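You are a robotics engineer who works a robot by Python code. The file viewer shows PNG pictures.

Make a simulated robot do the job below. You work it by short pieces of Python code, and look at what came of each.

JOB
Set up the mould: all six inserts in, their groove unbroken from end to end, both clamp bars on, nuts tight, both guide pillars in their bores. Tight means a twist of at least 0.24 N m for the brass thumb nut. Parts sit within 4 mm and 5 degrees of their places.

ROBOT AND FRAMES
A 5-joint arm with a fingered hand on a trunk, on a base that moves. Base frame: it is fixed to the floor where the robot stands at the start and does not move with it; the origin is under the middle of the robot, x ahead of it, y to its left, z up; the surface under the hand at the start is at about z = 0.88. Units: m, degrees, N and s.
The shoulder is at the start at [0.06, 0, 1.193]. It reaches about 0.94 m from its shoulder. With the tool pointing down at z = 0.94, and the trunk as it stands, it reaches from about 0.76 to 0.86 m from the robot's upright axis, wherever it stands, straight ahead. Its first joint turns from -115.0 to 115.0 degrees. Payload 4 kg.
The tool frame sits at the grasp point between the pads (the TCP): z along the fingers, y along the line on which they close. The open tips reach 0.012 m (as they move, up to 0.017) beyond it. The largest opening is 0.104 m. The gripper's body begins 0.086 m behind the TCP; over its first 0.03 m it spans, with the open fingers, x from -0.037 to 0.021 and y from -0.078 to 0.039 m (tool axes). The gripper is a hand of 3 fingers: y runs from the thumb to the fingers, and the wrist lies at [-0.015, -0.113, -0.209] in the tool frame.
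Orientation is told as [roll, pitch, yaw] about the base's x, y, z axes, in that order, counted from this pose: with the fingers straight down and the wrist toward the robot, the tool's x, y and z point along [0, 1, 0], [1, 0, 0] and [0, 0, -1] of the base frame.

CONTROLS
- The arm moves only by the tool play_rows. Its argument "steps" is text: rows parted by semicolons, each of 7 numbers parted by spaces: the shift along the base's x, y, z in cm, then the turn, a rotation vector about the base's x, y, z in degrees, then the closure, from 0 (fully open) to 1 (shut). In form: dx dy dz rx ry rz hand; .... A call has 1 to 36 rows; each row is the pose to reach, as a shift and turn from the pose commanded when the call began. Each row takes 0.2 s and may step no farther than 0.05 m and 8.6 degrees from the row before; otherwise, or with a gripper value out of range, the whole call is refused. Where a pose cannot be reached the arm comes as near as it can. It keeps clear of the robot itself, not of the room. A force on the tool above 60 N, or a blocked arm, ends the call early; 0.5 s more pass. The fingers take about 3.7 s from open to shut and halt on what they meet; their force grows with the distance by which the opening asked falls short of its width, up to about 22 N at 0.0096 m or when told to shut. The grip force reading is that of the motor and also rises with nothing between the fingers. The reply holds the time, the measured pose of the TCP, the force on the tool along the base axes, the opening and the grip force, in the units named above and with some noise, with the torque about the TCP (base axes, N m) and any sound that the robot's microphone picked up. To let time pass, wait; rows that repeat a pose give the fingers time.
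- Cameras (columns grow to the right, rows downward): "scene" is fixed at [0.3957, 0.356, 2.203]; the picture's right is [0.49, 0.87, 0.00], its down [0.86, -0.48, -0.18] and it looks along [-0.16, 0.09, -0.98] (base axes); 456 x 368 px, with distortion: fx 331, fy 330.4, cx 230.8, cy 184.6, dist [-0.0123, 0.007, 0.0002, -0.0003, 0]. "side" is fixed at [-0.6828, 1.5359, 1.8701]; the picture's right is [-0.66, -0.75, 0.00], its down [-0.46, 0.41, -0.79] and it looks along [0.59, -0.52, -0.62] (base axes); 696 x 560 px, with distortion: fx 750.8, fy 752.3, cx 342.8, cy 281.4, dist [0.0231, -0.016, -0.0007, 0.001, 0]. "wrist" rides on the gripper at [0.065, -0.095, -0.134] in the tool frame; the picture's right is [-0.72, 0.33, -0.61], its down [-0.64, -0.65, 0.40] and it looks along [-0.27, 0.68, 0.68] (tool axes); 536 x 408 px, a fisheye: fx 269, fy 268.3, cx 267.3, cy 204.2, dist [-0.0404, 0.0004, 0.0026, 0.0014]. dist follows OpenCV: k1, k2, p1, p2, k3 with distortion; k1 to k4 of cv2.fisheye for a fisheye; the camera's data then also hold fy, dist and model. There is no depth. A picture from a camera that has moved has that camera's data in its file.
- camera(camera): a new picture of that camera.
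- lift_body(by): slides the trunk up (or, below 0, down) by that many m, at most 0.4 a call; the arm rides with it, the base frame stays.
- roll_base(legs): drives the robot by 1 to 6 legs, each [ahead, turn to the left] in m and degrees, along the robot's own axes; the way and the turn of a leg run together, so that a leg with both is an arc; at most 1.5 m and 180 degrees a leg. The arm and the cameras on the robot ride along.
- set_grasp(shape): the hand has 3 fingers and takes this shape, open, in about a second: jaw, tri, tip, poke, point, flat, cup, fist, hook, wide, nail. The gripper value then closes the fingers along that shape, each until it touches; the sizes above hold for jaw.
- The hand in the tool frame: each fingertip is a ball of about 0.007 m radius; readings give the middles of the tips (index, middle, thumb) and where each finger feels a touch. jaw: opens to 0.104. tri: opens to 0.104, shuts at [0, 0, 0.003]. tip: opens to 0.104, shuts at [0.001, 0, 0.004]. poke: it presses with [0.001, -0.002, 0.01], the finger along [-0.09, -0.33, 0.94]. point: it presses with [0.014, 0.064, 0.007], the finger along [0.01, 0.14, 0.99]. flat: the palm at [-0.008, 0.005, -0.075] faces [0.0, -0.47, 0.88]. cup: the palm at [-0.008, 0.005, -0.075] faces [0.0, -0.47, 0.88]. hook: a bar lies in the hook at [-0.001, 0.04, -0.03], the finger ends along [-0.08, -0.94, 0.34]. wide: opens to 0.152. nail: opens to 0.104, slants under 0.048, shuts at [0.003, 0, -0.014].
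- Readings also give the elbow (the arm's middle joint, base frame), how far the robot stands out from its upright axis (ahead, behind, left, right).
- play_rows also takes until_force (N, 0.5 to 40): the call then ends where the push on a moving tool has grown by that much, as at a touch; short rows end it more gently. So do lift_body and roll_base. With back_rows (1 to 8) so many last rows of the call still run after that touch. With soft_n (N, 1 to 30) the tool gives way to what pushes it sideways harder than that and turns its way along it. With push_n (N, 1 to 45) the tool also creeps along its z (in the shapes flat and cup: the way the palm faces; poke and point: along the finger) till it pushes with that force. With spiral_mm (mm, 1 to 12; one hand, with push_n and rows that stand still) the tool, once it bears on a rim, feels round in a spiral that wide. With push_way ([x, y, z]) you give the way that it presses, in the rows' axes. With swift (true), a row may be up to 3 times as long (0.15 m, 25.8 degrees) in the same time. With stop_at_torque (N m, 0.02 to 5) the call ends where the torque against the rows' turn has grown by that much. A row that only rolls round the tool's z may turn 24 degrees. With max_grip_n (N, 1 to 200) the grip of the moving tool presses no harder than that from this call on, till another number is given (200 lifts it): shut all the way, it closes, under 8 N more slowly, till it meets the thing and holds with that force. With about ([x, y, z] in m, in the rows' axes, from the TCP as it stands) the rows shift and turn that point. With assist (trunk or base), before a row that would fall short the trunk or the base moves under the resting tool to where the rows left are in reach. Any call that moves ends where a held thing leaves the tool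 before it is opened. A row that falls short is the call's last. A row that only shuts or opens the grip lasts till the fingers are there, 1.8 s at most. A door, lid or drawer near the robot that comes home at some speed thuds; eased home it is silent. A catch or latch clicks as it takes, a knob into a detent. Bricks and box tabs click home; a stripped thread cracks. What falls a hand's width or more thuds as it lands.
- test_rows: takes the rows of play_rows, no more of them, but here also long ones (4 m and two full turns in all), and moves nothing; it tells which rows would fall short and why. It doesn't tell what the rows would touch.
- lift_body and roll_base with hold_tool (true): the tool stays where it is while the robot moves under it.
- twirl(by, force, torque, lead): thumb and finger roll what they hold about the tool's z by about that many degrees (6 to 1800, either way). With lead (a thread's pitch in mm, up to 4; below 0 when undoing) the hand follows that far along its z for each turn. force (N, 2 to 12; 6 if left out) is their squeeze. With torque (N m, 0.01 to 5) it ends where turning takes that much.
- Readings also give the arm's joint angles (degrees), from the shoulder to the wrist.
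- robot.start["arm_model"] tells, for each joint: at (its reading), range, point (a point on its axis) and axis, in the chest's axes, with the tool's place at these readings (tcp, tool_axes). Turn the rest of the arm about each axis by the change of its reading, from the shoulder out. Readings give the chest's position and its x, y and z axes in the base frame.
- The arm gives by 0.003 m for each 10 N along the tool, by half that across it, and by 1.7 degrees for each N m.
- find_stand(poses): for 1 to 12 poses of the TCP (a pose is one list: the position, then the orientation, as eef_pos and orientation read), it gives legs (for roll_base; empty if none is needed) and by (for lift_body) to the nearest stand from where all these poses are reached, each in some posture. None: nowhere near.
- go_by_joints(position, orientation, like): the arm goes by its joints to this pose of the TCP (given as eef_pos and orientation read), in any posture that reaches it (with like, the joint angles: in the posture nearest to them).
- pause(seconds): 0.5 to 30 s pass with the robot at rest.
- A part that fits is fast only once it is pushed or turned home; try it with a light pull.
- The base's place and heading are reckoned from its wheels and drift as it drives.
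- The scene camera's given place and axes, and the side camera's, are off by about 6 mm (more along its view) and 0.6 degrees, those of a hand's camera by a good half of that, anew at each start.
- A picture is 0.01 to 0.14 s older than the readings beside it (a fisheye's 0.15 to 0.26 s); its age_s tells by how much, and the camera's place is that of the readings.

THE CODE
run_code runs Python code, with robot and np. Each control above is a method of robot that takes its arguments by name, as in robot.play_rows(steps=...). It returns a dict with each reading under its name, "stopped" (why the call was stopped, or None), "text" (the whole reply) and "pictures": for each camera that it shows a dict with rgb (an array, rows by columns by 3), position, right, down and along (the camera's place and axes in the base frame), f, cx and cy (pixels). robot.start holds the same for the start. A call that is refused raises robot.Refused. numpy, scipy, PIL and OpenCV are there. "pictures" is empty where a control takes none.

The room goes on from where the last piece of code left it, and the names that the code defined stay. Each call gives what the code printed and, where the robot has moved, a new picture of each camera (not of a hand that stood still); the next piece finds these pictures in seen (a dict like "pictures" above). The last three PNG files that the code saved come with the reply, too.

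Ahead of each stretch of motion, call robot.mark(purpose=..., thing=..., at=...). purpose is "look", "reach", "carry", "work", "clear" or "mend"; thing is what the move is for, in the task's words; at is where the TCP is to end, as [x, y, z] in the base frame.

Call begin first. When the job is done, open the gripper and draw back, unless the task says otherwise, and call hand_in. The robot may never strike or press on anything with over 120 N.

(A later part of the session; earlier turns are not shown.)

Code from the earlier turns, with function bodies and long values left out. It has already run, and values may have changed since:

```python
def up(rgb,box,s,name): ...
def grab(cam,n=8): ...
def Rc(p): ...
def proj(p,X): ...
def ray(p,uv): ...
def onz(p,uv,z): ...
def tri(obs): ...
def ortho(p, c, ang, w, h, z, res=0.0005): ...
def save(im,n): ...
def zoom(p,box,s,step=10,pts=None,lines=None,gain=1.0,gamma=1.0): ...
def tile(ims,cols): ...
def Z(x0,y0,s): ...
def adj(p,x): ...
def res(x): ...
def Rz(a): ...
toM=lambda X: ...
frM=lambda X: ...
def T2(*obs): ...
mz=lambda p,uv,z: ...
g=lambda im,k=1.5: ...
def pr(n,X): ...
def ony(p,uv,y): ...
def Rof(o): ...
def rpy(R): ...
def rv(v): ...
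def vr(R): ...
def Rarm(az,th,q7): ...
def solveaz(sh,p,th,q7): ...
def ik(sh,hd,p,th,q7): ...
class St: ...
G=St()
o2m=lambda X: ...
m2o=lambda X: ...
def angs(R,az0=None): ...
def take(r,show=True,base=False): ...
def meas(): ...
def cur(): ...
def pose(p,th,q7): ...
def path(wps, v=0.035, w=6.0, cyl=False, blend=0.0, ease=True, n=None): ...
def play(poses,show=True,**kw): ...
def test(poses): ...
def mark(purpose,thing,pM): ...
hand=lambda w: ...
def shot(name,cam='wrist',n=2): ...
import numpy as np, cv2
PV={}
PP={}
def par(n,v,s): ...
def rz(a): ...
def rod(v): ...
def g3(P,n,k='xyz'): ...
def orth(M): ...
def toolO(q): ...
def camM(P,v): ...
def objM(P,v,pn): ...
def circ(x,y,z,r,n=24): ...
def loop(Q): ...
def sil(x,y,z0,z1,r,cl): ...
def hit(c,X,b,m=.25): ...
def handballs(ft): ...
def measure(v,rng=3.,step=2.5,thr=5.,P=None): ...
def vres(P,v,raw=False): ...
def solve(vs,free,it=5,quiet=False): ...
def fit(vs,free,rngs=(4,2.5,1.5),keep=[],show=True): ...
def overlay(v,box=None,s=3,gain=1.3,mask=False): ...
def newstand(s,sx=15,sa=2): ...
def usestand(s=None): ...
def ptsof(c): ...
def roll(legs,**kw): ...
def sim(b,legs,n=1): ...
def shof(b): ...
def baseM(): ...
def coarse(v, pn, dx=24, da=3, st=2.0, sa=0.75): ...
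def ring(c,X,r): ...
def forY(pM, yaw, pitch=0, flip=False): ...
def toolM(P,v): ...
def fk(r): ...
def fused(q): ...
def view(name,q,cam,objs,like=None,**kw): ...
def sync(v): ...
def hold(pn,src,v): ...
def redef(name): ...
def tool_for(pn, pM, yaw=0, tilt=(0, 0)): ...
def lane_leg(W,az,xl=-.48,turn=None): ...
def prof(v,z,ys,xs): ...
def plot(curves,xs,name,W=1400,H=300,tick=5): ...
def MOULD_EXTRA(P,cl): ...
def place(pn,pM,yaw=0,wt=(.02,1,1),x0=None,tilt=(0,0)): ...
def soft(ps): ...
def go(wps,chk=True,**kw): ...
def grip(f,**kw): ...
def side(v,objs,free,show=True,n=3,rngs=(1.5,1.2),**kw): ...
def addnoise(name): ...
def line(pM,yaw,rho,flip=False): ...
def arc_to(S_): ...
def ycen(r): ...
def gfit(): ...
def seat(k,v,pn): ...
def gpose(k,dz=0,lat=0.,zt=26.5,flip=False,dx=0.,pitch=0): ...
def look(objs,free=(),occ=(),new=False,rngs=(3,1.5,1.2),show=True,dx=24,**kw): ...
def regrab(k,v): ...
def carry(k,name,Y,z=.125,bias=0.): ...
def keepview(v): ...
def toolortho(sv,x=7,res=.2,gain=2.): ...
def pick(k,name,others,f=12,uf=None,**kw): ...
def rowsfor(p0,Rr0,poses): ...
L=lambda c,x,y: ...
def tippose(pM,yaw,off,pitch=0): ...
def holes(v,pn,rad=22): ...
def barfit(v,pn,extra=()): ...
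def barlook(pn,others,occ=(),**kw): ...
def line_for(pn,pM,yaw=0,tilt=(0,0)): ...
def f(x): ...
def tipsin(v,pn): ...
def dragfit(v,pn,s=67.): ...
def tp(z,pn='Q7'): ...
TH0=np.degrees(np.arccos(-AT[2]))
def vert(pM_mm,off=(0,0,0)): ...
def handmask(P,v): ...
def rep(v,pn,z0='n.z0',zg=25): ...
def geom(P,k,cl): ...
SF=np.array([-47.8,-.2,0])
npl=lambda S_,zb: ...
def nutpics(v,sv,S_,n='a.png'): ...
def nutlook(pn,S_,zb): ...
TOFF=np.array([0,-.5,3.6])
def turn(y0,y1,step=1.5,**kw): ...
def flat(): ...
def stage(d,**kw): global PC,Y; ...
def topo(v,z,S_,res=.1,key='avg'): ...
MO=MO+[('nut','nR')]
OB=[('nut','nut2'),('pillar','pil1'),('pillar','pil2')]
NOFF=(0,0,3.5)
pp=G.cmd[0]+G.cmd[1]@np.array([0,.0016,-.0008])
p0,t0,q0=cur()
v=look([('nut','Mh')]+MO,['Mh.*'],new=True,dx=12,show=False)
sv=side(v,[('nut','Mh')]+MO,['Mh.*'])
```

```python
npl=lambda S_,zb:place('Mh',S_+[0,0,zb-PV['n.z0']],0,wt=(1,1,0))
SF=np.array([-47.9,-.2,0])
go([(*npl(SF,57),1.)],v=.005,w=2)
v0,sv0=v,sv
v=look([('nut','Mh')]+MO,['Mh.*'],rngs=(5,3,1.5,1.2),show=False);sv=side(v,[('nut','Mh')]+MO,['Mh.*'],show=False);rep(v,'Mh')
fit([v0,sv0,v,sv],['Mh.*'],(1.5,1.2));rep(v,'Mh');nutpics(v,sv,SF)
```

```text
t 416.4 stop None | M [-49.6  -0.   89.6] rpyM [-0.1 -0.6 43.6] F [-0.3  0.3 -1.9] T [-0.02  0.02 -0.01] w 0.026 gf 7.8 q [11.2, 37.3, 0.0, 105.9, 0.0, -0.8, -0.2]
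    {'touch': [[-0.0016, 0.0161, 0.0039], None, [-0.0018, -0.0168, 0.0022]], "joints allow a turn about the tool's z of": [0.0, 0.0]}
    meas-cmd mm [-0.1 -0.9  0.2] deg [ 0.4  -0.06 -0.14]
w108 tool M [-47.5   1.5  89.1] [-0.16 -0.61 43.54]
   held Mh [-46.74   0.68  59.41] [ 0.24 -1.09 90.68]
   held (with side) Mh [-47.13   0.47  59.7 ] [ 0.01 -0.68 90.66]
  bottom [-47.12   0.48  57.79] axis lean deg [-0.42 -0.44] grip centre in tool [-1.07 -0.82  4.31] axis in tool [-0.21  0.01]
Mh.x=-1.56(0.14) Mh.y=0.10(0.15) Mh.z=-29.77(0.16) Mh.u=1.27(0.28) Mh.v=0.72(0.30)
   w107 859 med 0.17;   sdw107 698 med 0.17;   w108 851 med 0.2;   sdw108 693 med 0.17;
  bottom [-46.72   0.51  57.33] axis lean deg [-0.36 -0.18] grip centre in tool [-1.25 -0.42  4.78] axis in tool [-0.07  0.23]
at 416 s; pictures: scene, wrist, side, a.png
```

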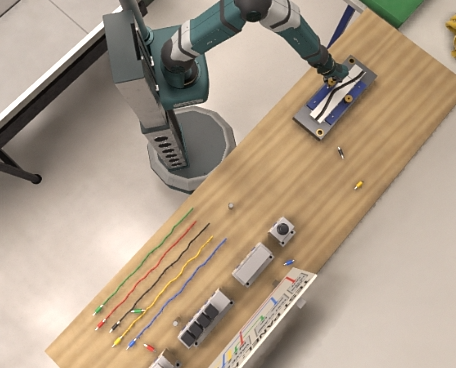

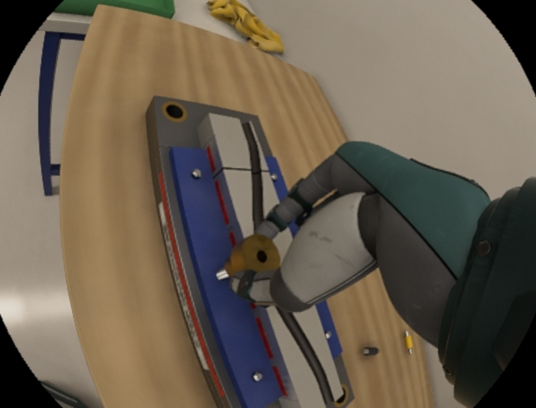

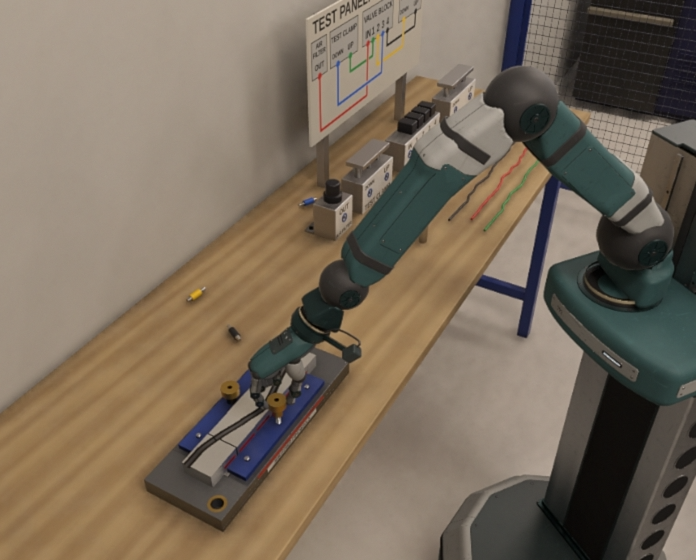

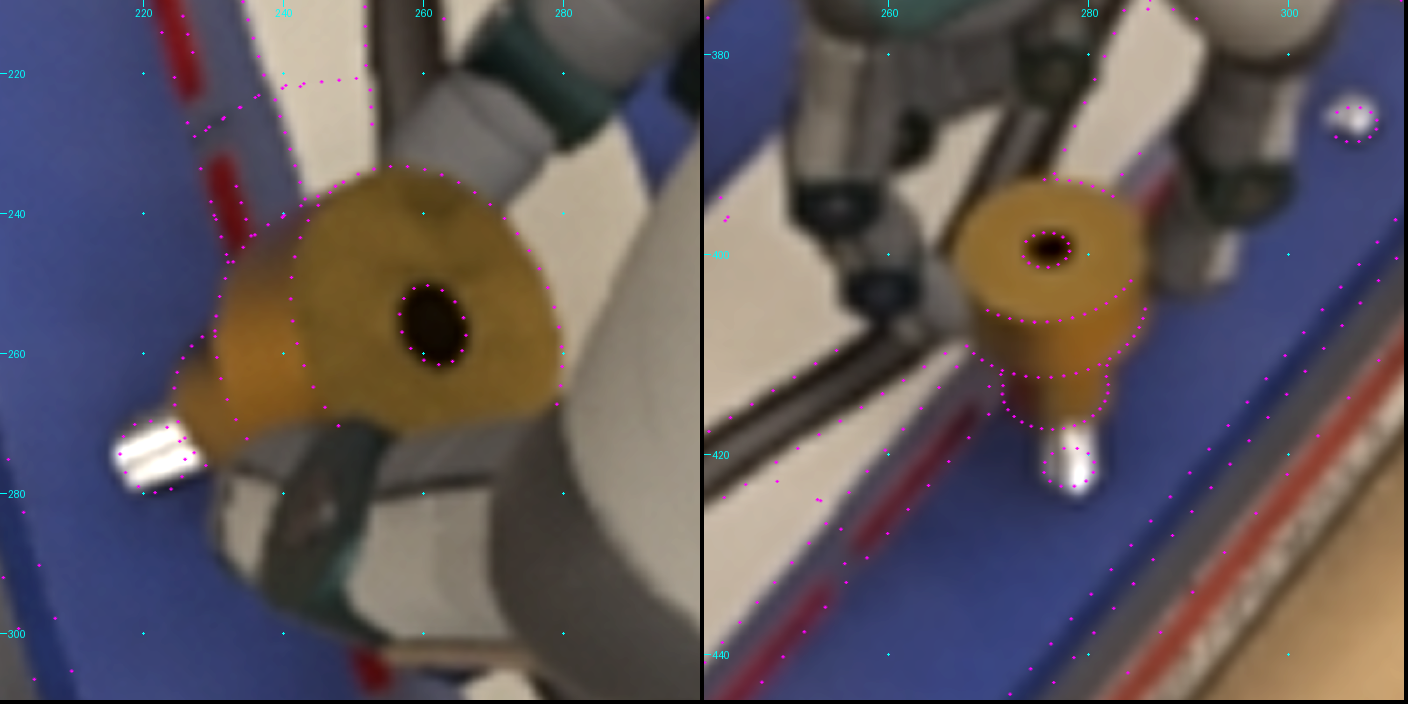

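```python
go([(*npl(SF+[.15,0,0],55.5),1.),(*npl(SF+[.15,0,0],42),1.)],v=.0014,w=.8,blend=0,ease=False,until_force=2)
v=look([('nut','Mh')]+MO,['Mh.*'],rngs=(5,3,1.5,1.2),show=False);sv=side(v,[('nut','Mh')]+MO,['Mh.*'],show=False);rep(v,'Mh');nutpics(v,sv,SF)
```

```text
t 419.5 stop stopped in row 12: the force on the tool changed by as much as was asked; the commanded pose now lies on the row's line, as far along as the tool got | M [-49.7   0.7  75.3] rpyM [-0.1  0.  43.6] F [ 0.8 -0.8 -1.4] T [-0.02  0.02 -0.04] w 0.0255 gf 8.2 q [11.2, 39.0, 0.0, 105.4, 0.0, -1.5, -0.2]
    {'touch': [[-0.0013, 0.0158, 0.0038], None, [-0.0011, -0.0152, 0.003]], "joints allow a turn about the tool's z of": [0.0, 0.0], 'stopped in row 12': "the force on the tool changed by as much as was asked; the commanded pose now lies on the row's line, as far along as the tool got"}
w109 tool M [-48.7   1.   74.9] [-0.13 -0.12 43.55]
   held Mh [-48.53  -0.59  46.12] [-0.71 -0.2  90.67]
   held (with side) Mh [-47.69  -0.24  44.93] [-0.62 -0.05 90.67]
  bottom [-47.68  -0.25  43.02] axis lean deg [-0.43  0.36] grip centre in tool [-1.33 -0.19  4.95] axis in tool [0.41 0.06]
at 419 s; pictures: scene, wrist, side, a.png
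```

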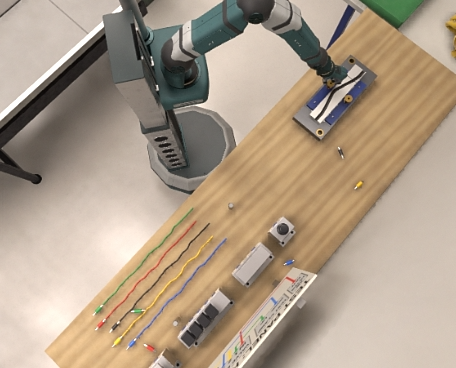

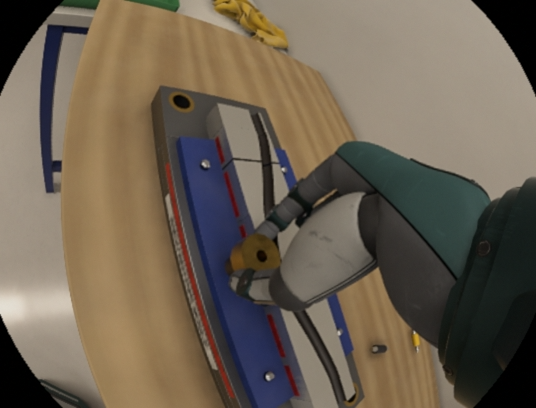

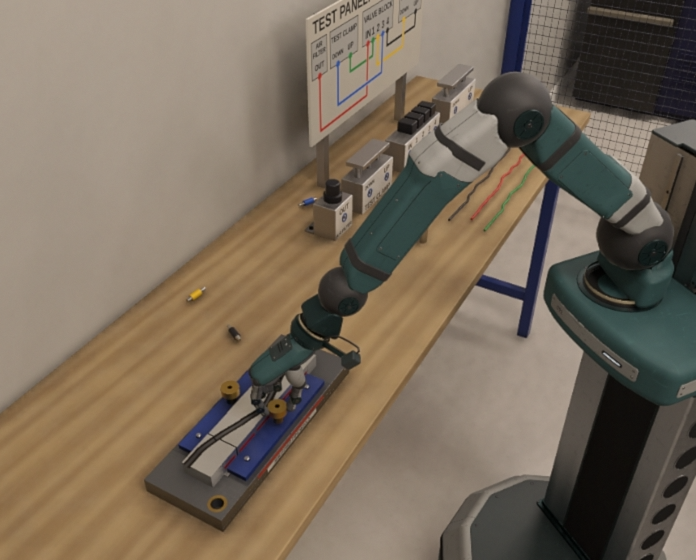

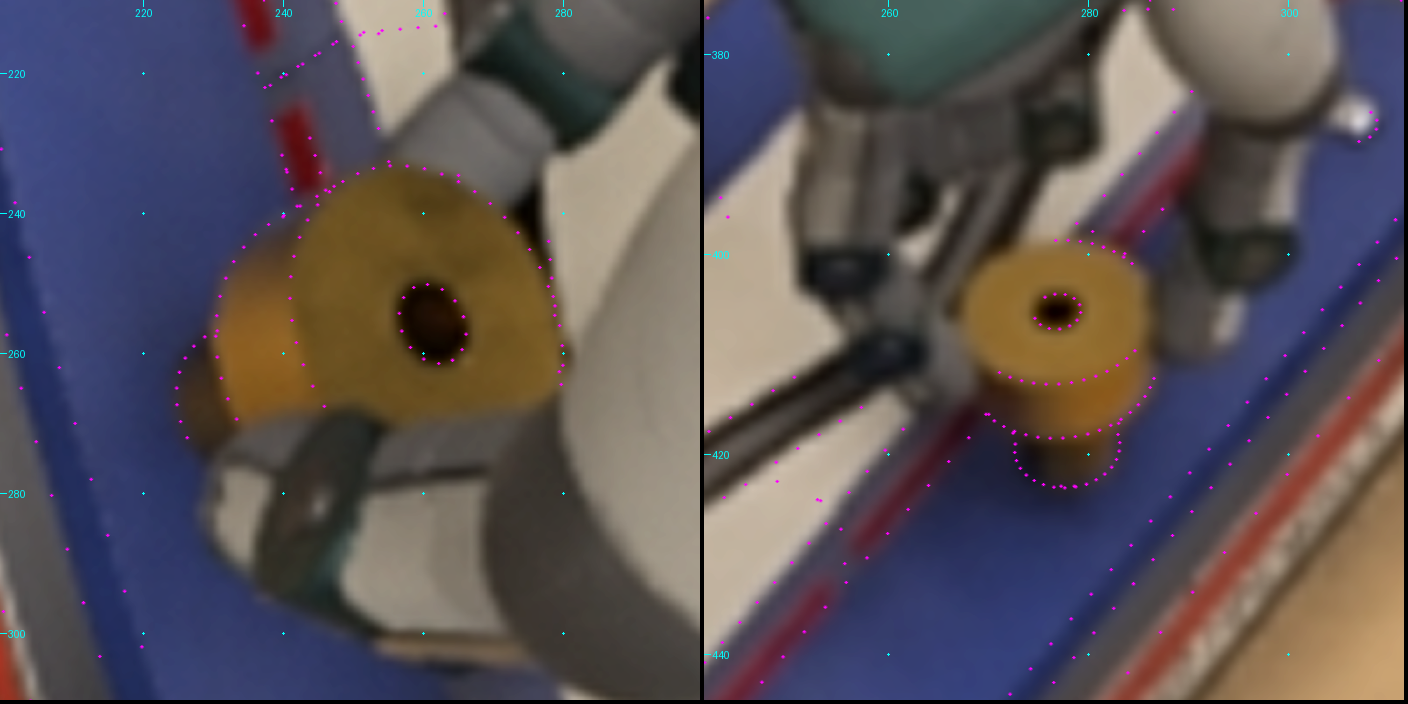

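```python
mark('work','second brass thumb nut',[-.048,0,.069])
r=take(robot.twirl(by=1300,force=7,torque=.12,lead=1.65));print(r['text']);G.lost=True
v=nutlook('nF',SF,38)
```

```text
t 477.5 stop the wrist has no room to roll | M [-49.2   1.   70.3] rpyM [ 0.  -0.1 43.5] F [0.2 1.  0.2] T [ 0.01 -0.    0.01] w 0.0269 gf 8.6 q [11.1, 39.6, 0.0, 105.5, 0.0, -2.3, -0.1]
    {'mean force': [-0.42, 0.23, -0.12], 'touch': [[-0.0017, 0.0159, 0.0032], None, [-0.0004, -0.0146, 0.0038]], 'fingers rolled': 1152.0, 'strokes': 27}
time: 477.5
eef_pos: [0.0212, 1.0601, 0.9515]
orientation: [0.0, -0.1, 63.3]
force: [-0.2, 1.0, 0.2]
mean force: [-0.42, 0.23, -0.12]
ft_torque: [0.01, 0.0, 0.01]
gripper_width: 0.0269
grasp_force: 8.6
shape: tip
fingertips: [[-0.0001, 0.0211, 0.0043], [-0.0089, -0.0024, -0.057], [0.0001, -0.0199, 0.0029]]
touch: [[-0.0017, 0.0159, 0.0032], -, [-0.0004, -0.0146, 0.0038]]
joint angles: [11.1, 39.6, 0.0, 105.5, 0.0, -2.3, -0.1]
elbow: [-0.1222, 0.7439, 1.4283]
trunk travel left (down, up): [-0.706, 0.284]
robot x, y, heading: [-0.2476, 0.4647, 74.5]
stands out: [0.692, 0.286, 0.326, 0.326]
chest position: [-0.2491, 0.4644, 1.1927]
chest axes: [[0.2687, 0.9632, -0.0001], [-0.9632, 0.2687, -0.0001], [-0.0001, 0.0001, 1.0]]
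fingers rolled: 1152.0
strokes: 27
stopped: the wrist has no room to roll
w110 tool M [-49.1   1.4  70. ] [-0.06 -0.25 43.51]
  bottom [-47.67  -0.22  37.9 ] axis lean deg [-0.43  0.31] grip centre in tool [-1.96 -0.19  5.19] axis in tool [0.45 0.15]
at 478 s; pictures: scene, wrist, side, a.png
```

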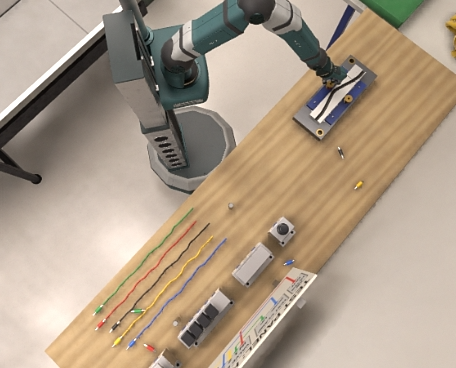

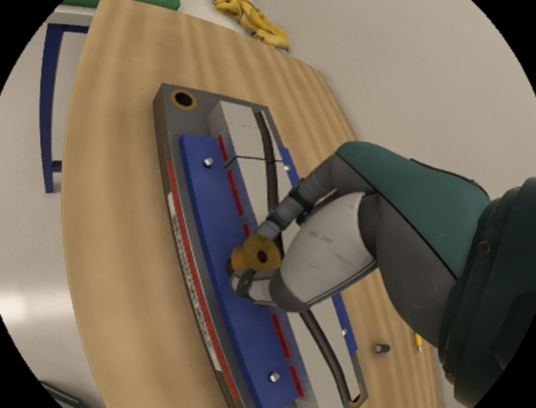

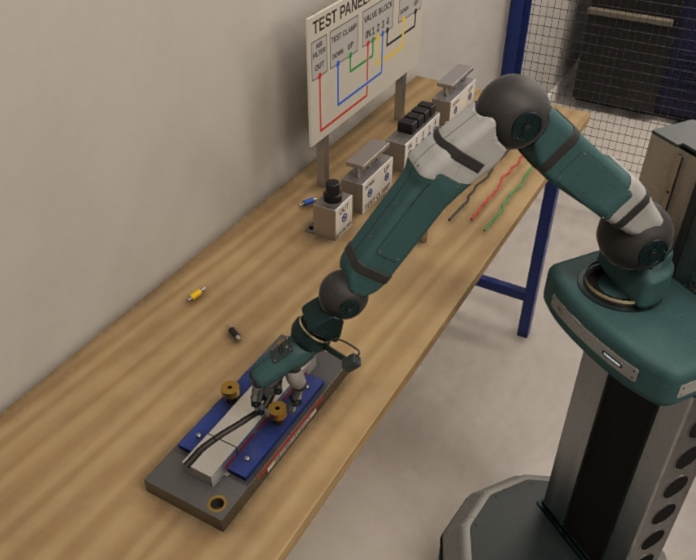

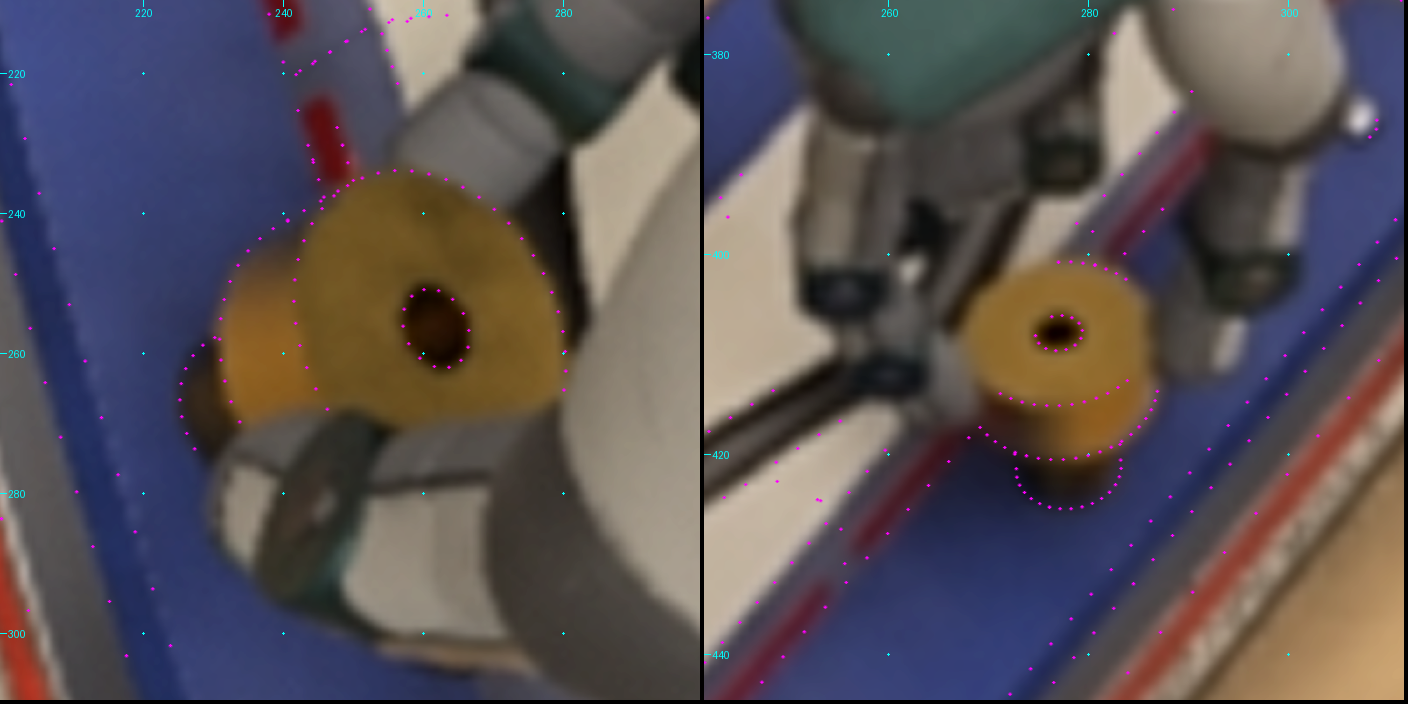

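```python
G.h=1.;PC=np.array([-47.75,-.2,65.2])
ps=[(*G.cmd,hand(.036))]+[(*pose(*tippose(PC,y,TOFF)),hand(.036)) for y in(45,48,52,54.5)];Y=54.5
if test(ps): play(soft(ps))
v=nutlook('nF',SF,37.9);tipsin(v,'nF');print(G.r['fingertips'])
```

```text
5 rows: every row is in reach
t 480.0 stop None | M [-48.9  -0.7  70.6] rpyM [-7.9 -0.  54.5] F [-1.  -0.6 -0.8] T [-0.01 -0.01  0.02] w 0.0363 gf 0.1 q [10.5, 39.7, 0.0, 105.4, 0.0, -2.8, -13.0]
    {"joints allow a turn about the tool's z of": [0.0, 0.0]}
    meas-cmd mm [-0.6 -1.5  1.8] deg [ 0.02  0.07 -0.05]
w111 tool M [-47.    0.2  69.3] [-8.03 -0.08 54.48]
  bottom [-47.59  -0.04  38.  ] axis lean deg [-0.54  0.17] grip centre in tool [ 1.18 -0.7   4.27] axis in tool [-7.48 -0.1 ]
tool [-46.98   0.26  69.3 ] [-8.04 -0.08 54.48] tips in nF [[16.5, 20.5, 25.6], [-0.3, -3.5, 77.8], [-13.9, -21.0, 25.7]]
[[-0.0004, 0.0256, 0.0038], [-0.0075, -0.0038, -0.0478], [0.0002, -0.0258, 0.0037]]
at 480 s; pictures: scene, wrist, side, a.png
```

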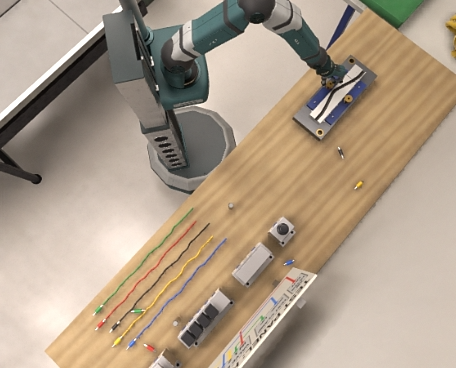

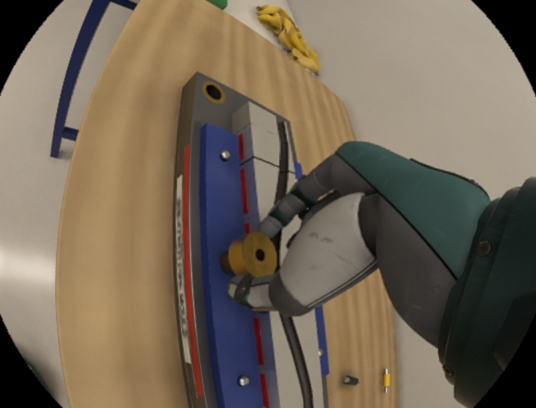

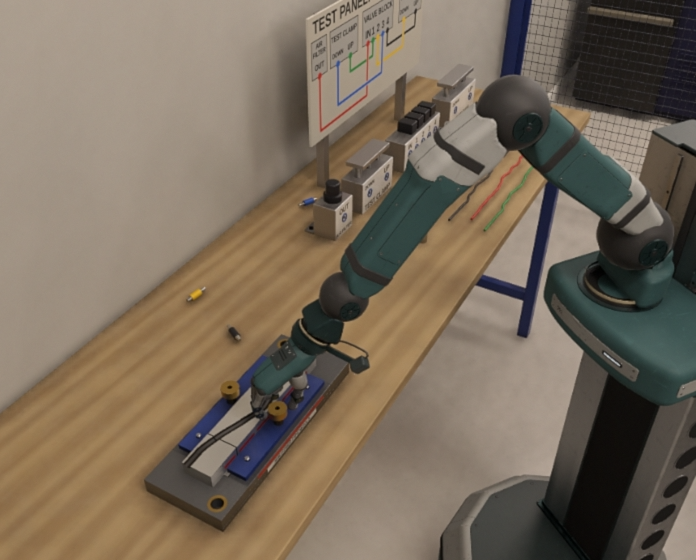

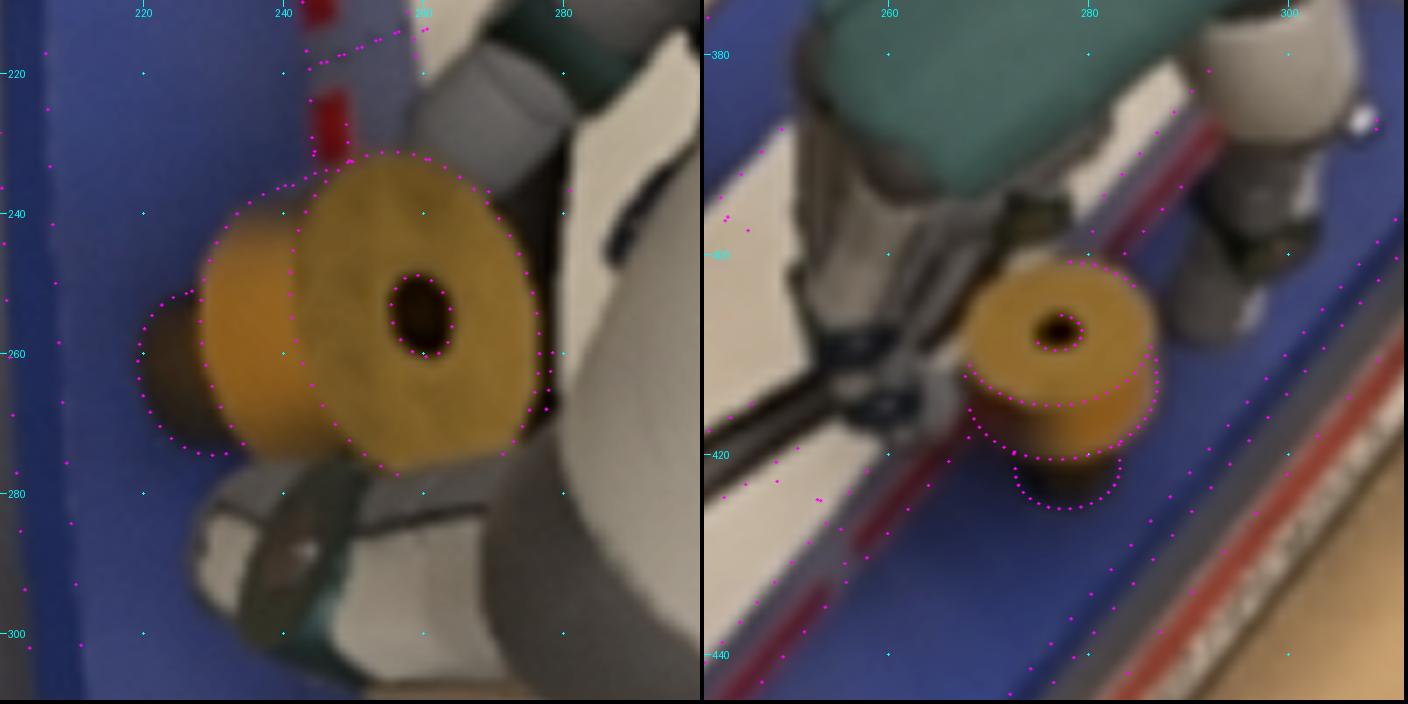

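```python
p,R=toolM(PV,v);PC=p+R@TOFF;Y=np.degrees(np.arctan2(R[1,1],R[0,1]))
play([(*G.cmd,1.)],max_grip_n=21);print(G.r['fingertips'],flat())
for i in range(6):
    T0=G.r['ft_torque'][2]
    if T0>.325: break
    r=stage(9 if i==0 else 4.5,stop_at_torque=max(.06,round(.44-T0,2)))
    if r['stopped']: break
```

```text
t 481.1 stop None | M [-48.9  -0.4  70.1] rpyM [-7.9 -0.  54.5] F [-0.7  2.7  0.4] T [0.02 0.02 0.08] w 0.0264 gf 21.2 q [10.5, 39.8, 0.0, 105.4, 0.0, -2.9, -13.0]
    {'mean force': [0.05, 0.4, 0.03], 'touch': [[0.0004, 0.0152, 0.0037], None, [-0.0002, -0.0159, 0.0023]], "joints allow a turn about the tool's z of": [0.0, 0.0]}
    meas-cmd mm [-1.6 -1.3  0.8] deg [-0.04  0.15 -0.02]
[[0.0003, 0.0191, 0.0045], [-0.0089, -0.0043, -0.0517], [-0.0005, -0.0194, 0.0029]] (np.float64(2.1619214120834735), np.float64(-0.1))
6 rows: every row is in reach
t 483.1 stop None | M [-47.5   0.6  69.3] rpyM [-1.7  0.2 45.8] F [-1.2  1.9  0.1] T [ 0.   -0.05  0.25] w 0.0246 gf 21.0 q [11.1, 39.9, 0.0, 104.9, 0.0, -1.7, -2.8]
    {'touch': [[-0.0014, 0.0147, 0.0039], None, [-0.001, -0.0165, 0.0024]], "joints allow a turn about the tool's z of": [0.0, 0.0]}
    meas-cmd mm [-0.5  0.1 -0. ] deg [-0.22 -0.01  0.28]
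[[0.0001, 0.0178, 0.0019], [-0.0085, -0.0015, -0.0591], [-0.0017, -0.0209, 0.0021]]
  lateral [ 2.2 -0.8] Tz 0.25
3 rows: every row is in reach
t 483.9 stop None | M [-49.9   1.7  69.3] rpyM [ 1.4  0.1 41.2] F [-2.7  2.2 -0.4] T [0.   0.   0.18] w 0.0246 gf 20.6 q [11.3, 40.0, 0.0, 104.9, 0.0, -1.7, 2.4]
    {'touch': [[-0.0005, 0.0144, 0.0026], None, [-0.0015, -0.0162, 0.0023]], "joints allow a turn about the tool's z of": [0.0, 0.0]}
    meas-cmd mm [-2.9  0.2 -0. ] deg [-0.18 -0.11  0.18]
[[0.0001, 0.0178, 0.0019], [-0.0085, -0.0015, -0.0591], [0.0003, -0.0207, 0.0022]]
  lateral [3.4 0.2] Tz 0.18
3 rows: every row is in reach
t 484.8 stop None | M [-48.9   2.   68.5] rpyM [ 4.7 -0.1 36.9] F [-0.4  4.2 -0.5] T [ 0.02 -0.02  0.22] w 0.0246 gf 21.1 q [11.5, 39.8, 0.0, 105.8, 0.0, -2.8, 7.8]
    {'touch': [[-0.0013, 0.0145, 0.0027], None, [-0.0018, -0.0153, 0.0023]], "joints allow a turn about the tool's z of": [0.0, 0.0]}
    meas-cmd mm [-1.5  0.6 -0.8] deg [ 0.02 -0.15  0.38]
[[0.0001, 0.0178, 0.0019], [-0.0085, -0.0015, -0.0591], [0.0003, -0.0199, 0.003]]
  lateral [3.6 0.2] Tz 0.22
3 rows: every row is in reach
t 485.6 stop None | M [-51.1   1.4  68.8] rpyM [ 7.9  0.3 32.4] F [-2.   4.2 -0.1] T [ 0.01 -0.01  0.29] w 0.0246 gf 21.0 q [11.8, 39.8, 0.0, 106.2, 0.0, -3.7, 13.1]
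    {'touch': [[-0.0018, 0.0148, 0.0026], None, [-0.0014, -0.0146, 0.0012]], "joints allow a turn about the tool's z of": [0.0, 0.0]}
    meas-cmd mm [-2.8 -1.1 -0.5] deg [-0.37  0.01  0.38]
[[0.0001, 0.0178, 0.0019], [-0.0085, -0.0015, -0.0591], [-0.0006, -0.0196, 0.0026]]
  lateral [ 4.6 -0.2] Tz 0.29
3 rows: every row is in reach
t 486.5 stop None | M [-49.6   3.8  68.4] rpyM [11.3  0.1 27.9] F [-1.   3.9 -0.4] T [-0.01 -0.02  0.29] w 0.0245 gf 21.3 q [11.9, 39.7, 0.0, 107.2, 0.0, -5.3, 18.5]
    {'touch': [[-0.0023, 0.0149, 0.0033], None, [-0.0023, -0.0152, 0.002]], "joints allow a turn about the tool's z of": [0.0, 0.0]}
    meas-cmd mm [-1.5  1.1 -0.9] deg [-0.27 -0.15  0.38]
[[0.0001, 0.0178, 0.0019], [-0.0085, -0.0015, -0.0591], [-0.002, -0.0201, 0.0013]]
  lateral [ 3.9 -1. ] Tz 0.29
3 rows: every row is in reach
t 487.5 stop None | M [-51.5   4.8  69.5] rpyM [15.2  0.  23.2] F [-0.7  7.8 -0.6] T [ 0.02 -0.1   0.15] w 0.0222 gf 21.2 q [12.1, 39.6, 0.0, 108.5, 0.0, -7.7, 24.3]
    {'touch': [[-0.0024, 0.0149, 0.0028], None, [0.0023, -0.0124, 0.0022]], "joints allow a turn about the tool's z of": [0.0, 0.0]}
    meas-cmd mm [-3.   1.   0.3] deg [-0.04 -0.03  0.18]
[[-0.0002, 0.0193, 0.0044], [-0.0085, -0.0015, -0.0591], [0.0039, -0.0154, 0.0022]]
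  lateral [7.5 1.8] Tz 0.15
at 487 s; pictures: scene, wrist, side
```

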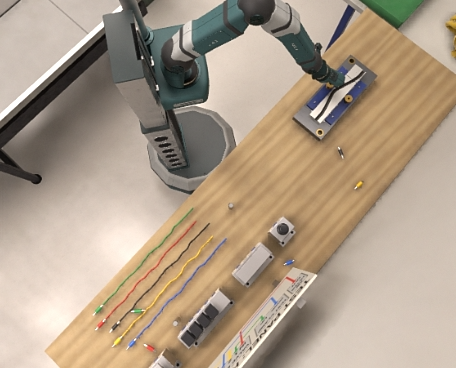

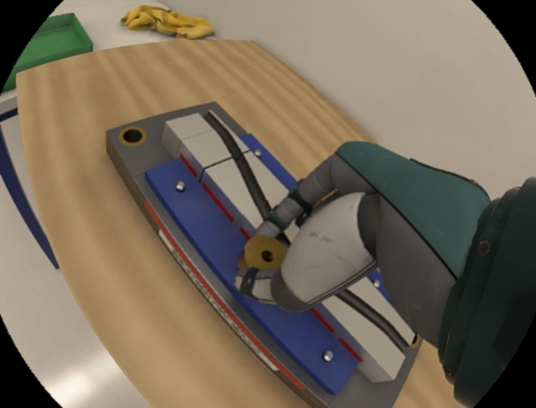

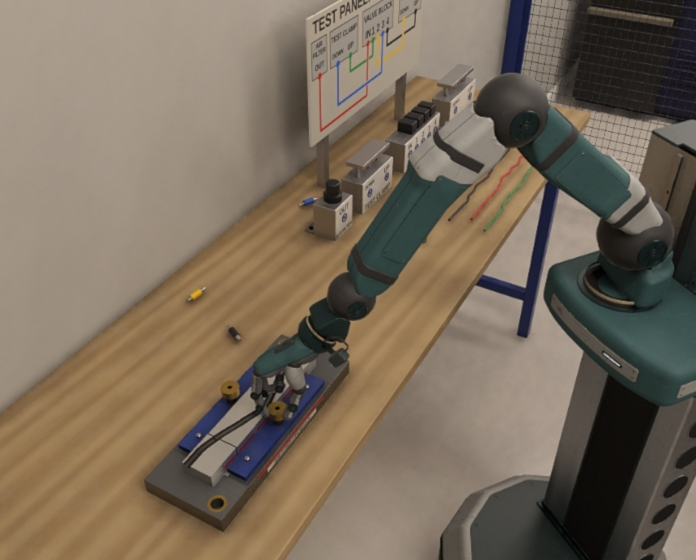

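```python
G.lost=True;v=nutlook('nF',SF,37.9);PC=np.array([-47.7,-.15,65.2])
play([(*G.cmd,hand(.037))])
ps=[(*pose(*tippose(PC+[0,0,.6*(y<35)],y,TOFF)),hand(.037)) for y in(25,29,34,40,46,50,52)];Y=52
if test(ps): play(soft(ps))
v=nutlook('nF',SF,37.9);tipsin(v,'nF')
```

```text
w112 tool M [-50.7   3.7  68.8] [14.95  0.08 23.54]
  bottom [-47.61  -0.2   38.04] axis lean deg [-0.65  0.38] grip centre in tool [-5.38  1.09  2.58] axis in tool [15.36 -0.53]
t 490.2 stop None | M [-54.    6.9  69.2] rpyM [15.6  0.  23.1] F [ 0.  -0.9 -0.2] T [ 0.01 -0.01  0.01] w 0.0383 gf 0.1 q [11.9, 39.7, 0.0, 108.5, 0.0, -7.9, 25.1]
    {'mean force': [-0.42, 0.76, -0.3], "joints allow a turn about the tool's z of": [0.0, 0.0]}
    meas-cmd mm [-4.2  1.9  0.4] deg [ 0.53  0.39 -0.49]
7 rows: every row is in reach
t 492.2 stop None | M [-47.3  -1.4  69.7] rpyM [-5.9  0.  51.4] F [-0.6  0.2 -0.4] T [-0.   -0.01  0.03] w 0.0383 gf 0.1 q [10.9, 39.8, 0.0, 105.1, 0.0, -2.2, -9.8]
    {"joints allow a turn about the tool's z of": [0.0, 0.0]}
    meas-cmd mm [ 1.  -1.6  0.9] deg [ 0.09  0.27 -0.65]
w113 tool M [-46.4  -0.2  69.2] [-5.94 -0.1  51.5 ]
  bottom [-47.67   0.07  38.15] axis lean deg [-0.66  0.06] grip centre in tool [ 1.86 -0.83  3.99] axis in tool [-5.38 -0.26]
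tool [-46.34  -0.15  69.22] [-5.94 -0.1  51.49] tips in nF [[18.0, 20.0, 24.9], [3.0, -5.5, 77.8], [-14.8, -21.6, 26.3]]
at 492 s; pictures: scene, wrist, side, a.png
```

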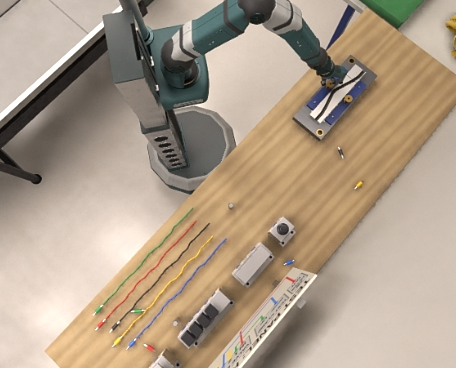

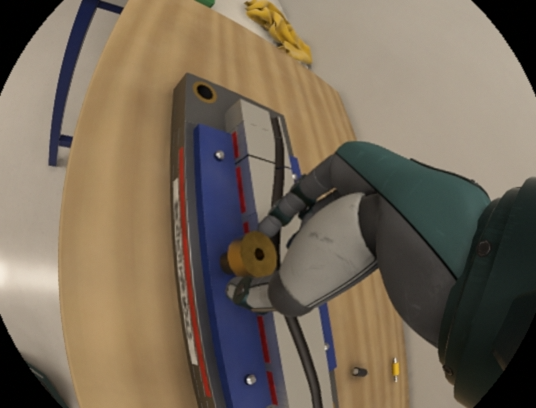

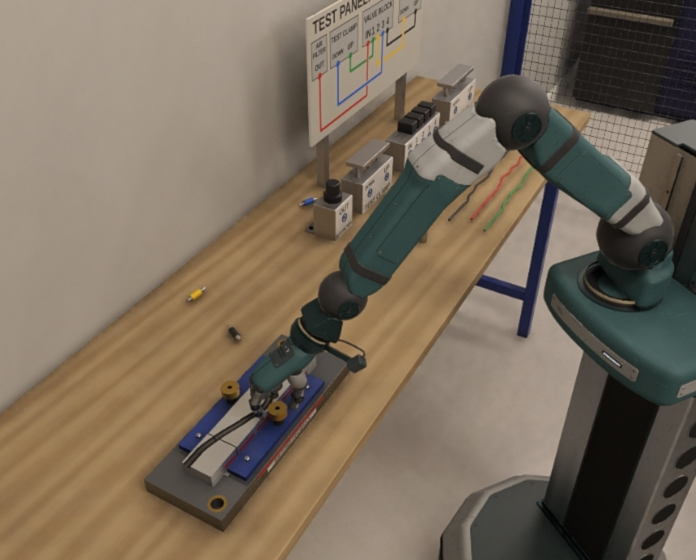

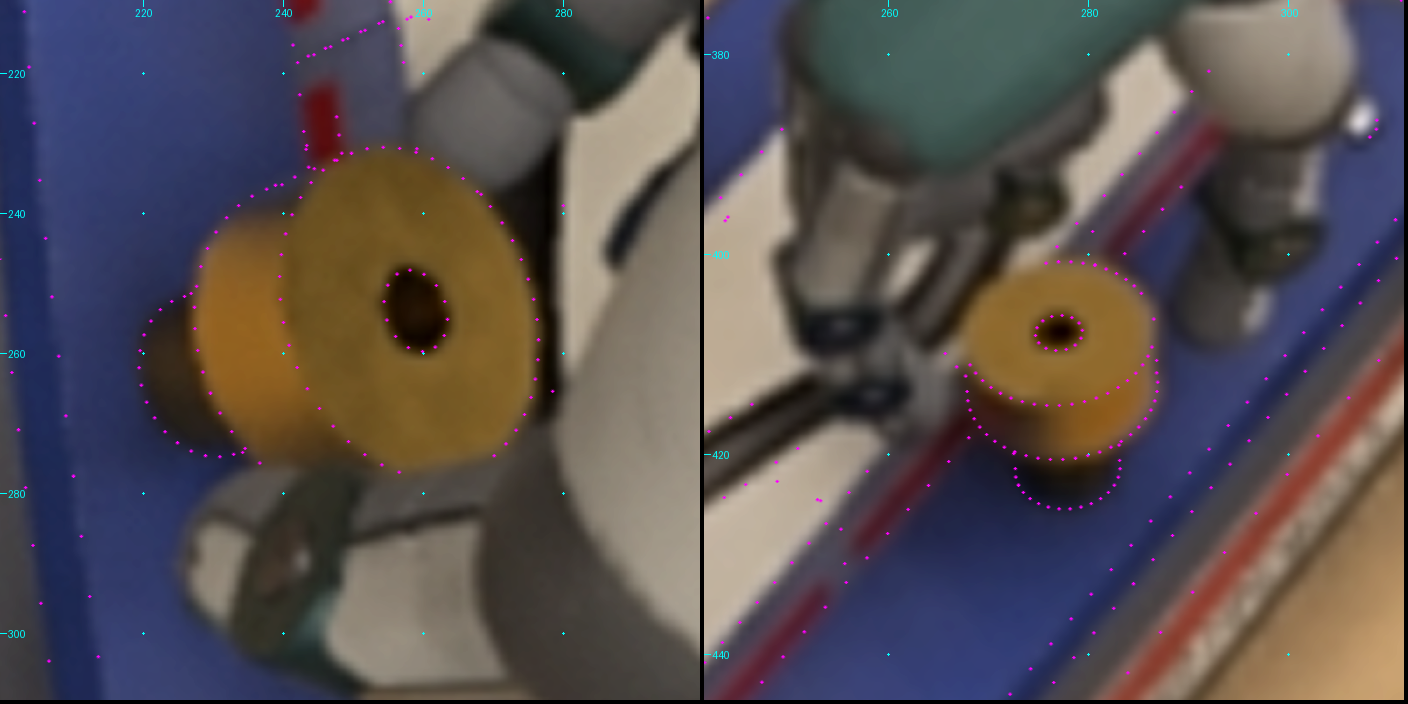

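```python
p,R=toolM(PV,v);PC=p+R@(TOFF+[.5,-.3,0]);Y=np.degrees(np.arctan2(R[1,1],R[0,1]))
play([(*G.cmd,1.)],max_grip_n=21);print(G.r['fingertips'],flat())
r=turn(Y,Y-21,step=3,stop_at_torque=.31);print(flat(),r['text'])
```

```text
t 493.5 stop None | M [-47.   -1.8  69.8] rpyM [-5.9  0.  51.4] F [ 1.3 -1.   0.4] T [ 0.05 -0.05 -0.12] w 0.0255 gf 20.7 q [10.9, 39.8, 0.0, 105.1, 0.0, -2.3, -9.7]
    {'mean force': [-0.04, -0.06, 0.3], 'touch': [[0.0019, 0.0152, 0.004], None, [0.0011, -0.0148, 0.0025]], "joints allow a turn about the tool's z of": [0.0, 0.0]}
    meas-cmd mm [-0.  -1.8  0.6] deg [-0.08  0.07 -0.14]
[[0.0027, 0.0195, 0.0038], [-0.0083, -0.0041, -0.0525], [0.0006, -0.0202, 0.0028]] (np.float64(-1.675871826754081), np.float64(1.6500000000000001))
7 rows: every row is in reach
t 495.7 stop stopped in row 7: the torque grew by the amount asked; the commanded pose is now the measured one | M [-49.    1.4  70.3] rpyM [ 8.5  0.1 31.7] F [ 3.5 -5.7  0.4] T [0.02 0.02 0.32] w 0.0233 gf 20.6 q [11.8, 39.7, 0.0, 106.5, 0.0, -3.9, 13.7]
    {'touch': [[-0.0002, 0.0157, 0.0047], None, [-0.0049, -0.0152, 0.0018]], "joints allow a turn about the tool's z of": [0.0, 0.0], 'stopped in row 7': 'the torque grew by the amount asked; the commanded pose is now the measured one'}
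[[0.0002, 0.0202, 0.0039], [-0.0076, -0.0033, -0.0576], [-0.0054, -0.0184, 0.0026]]
(np.float64(-6.270343448442051), np.float64(-2.6)) time: 495.7
eef_pos: [0.0213, 1.0606, 0.9515]
orientation: [8.5, 0.1, 51.5]
force: [5.2, -4.2, 0.4]
ft_torque: [0.01, 0.03, 0.32]
gripper_width: 0.0233
grasp_force: 20.6
shape: tip
fingertips: [[0.0002, 0.0202, 0.0039], [-0.0076, -0.0033, -0.0576], [-0.0054, -0.0184, 0.0026]]
touch: [[-0.0002, 0.0157, 0.0047], -, [-0.0049, -0.0152, 0.0018]]
joint angles: [11.8, 39.7, 0.0, 106.5, 0.0, -3.9, 13.7]
elbow: [-0.118, 0.7382, 1.4323]
joints allow a turn about the tool's z of: [0.0, 0.0]
trunk travel left (down, up): [-0.706, 0.284]
robot x, y, heading: [-0.2476, 0.4646, 74.5]
stands out: [0.69, 0.286, 0.326, 0.326]
chest position: [-0.2472, 0.4655, 1.1929]
chest axes: [[0.2693, 0.963, 0.0002], [-0.963, 0.2693, 0.0008], [0.0007, -0.0004, 1.0]]
stopped in row 7: the torque grew by the amount asked; the commanded pose is now the measured one
at 496 s; pictures: scene, wrist, side
```

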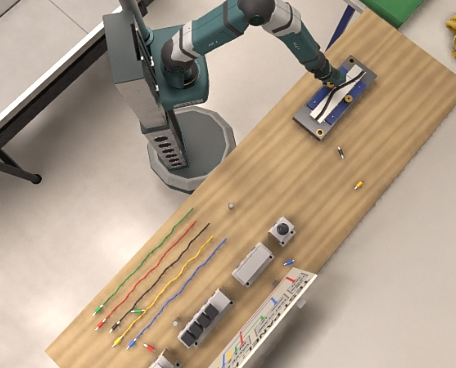

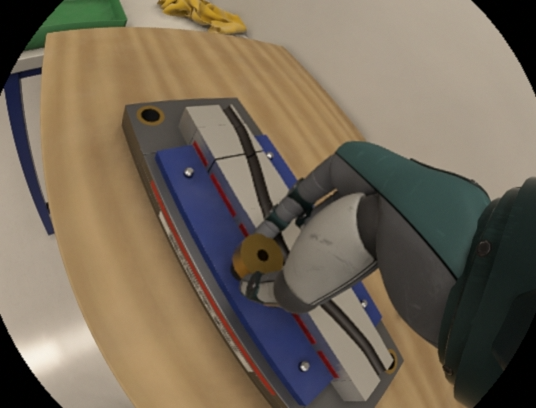

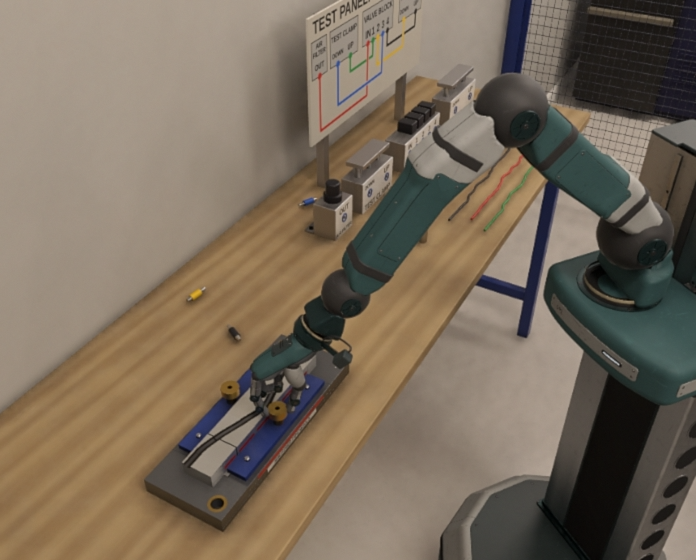

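```python
for i in range(4):
    r=take(robot.pause(seconds=.5),show=False);print(r['time'],r['ft_torque'],r['force'],r['mean force'],r['gripper_width'],[r['fingertips'][i] for i in(0,2)],r['stopped'])
```

```text
496.2 [-0.04, -0.07, 0.37] [7.5, -5.6, 0.6] [6.8, -4.41, -0.01] 0.0237 [[0.0002, 0.0202, 0.0039], [-0.0047, -0.0194, 0.0016]] None
496.7 [0.0, 0.01, 0.0] [-0.9, 15.3, -0.6] [2.53, 7.45, -0.32] 0.0179 [[0.0011, 0.0129, 0.0029], [0.0148, 0.005, -0.0056]] None
497.2 [0.05, -0.01, 0.02] [-3.5, 19.3, -0.4] [-1.92, 17.76, 0.85] 0.0123 [[0.004, 0.0109, 0.0033], [0.0136, 0.0059, -0.0034]] None
497.8 [0.08, -0.07, 0.07] [-4.0, 22.8, -0.5] [-4.13, 20.85, 0.1] 0.0115 [[0.0011, 0.0111, 0.0033], [0.0113, 0.0056, -0.0042]] None
at 498 s; pictures: scene, wrist, side
```

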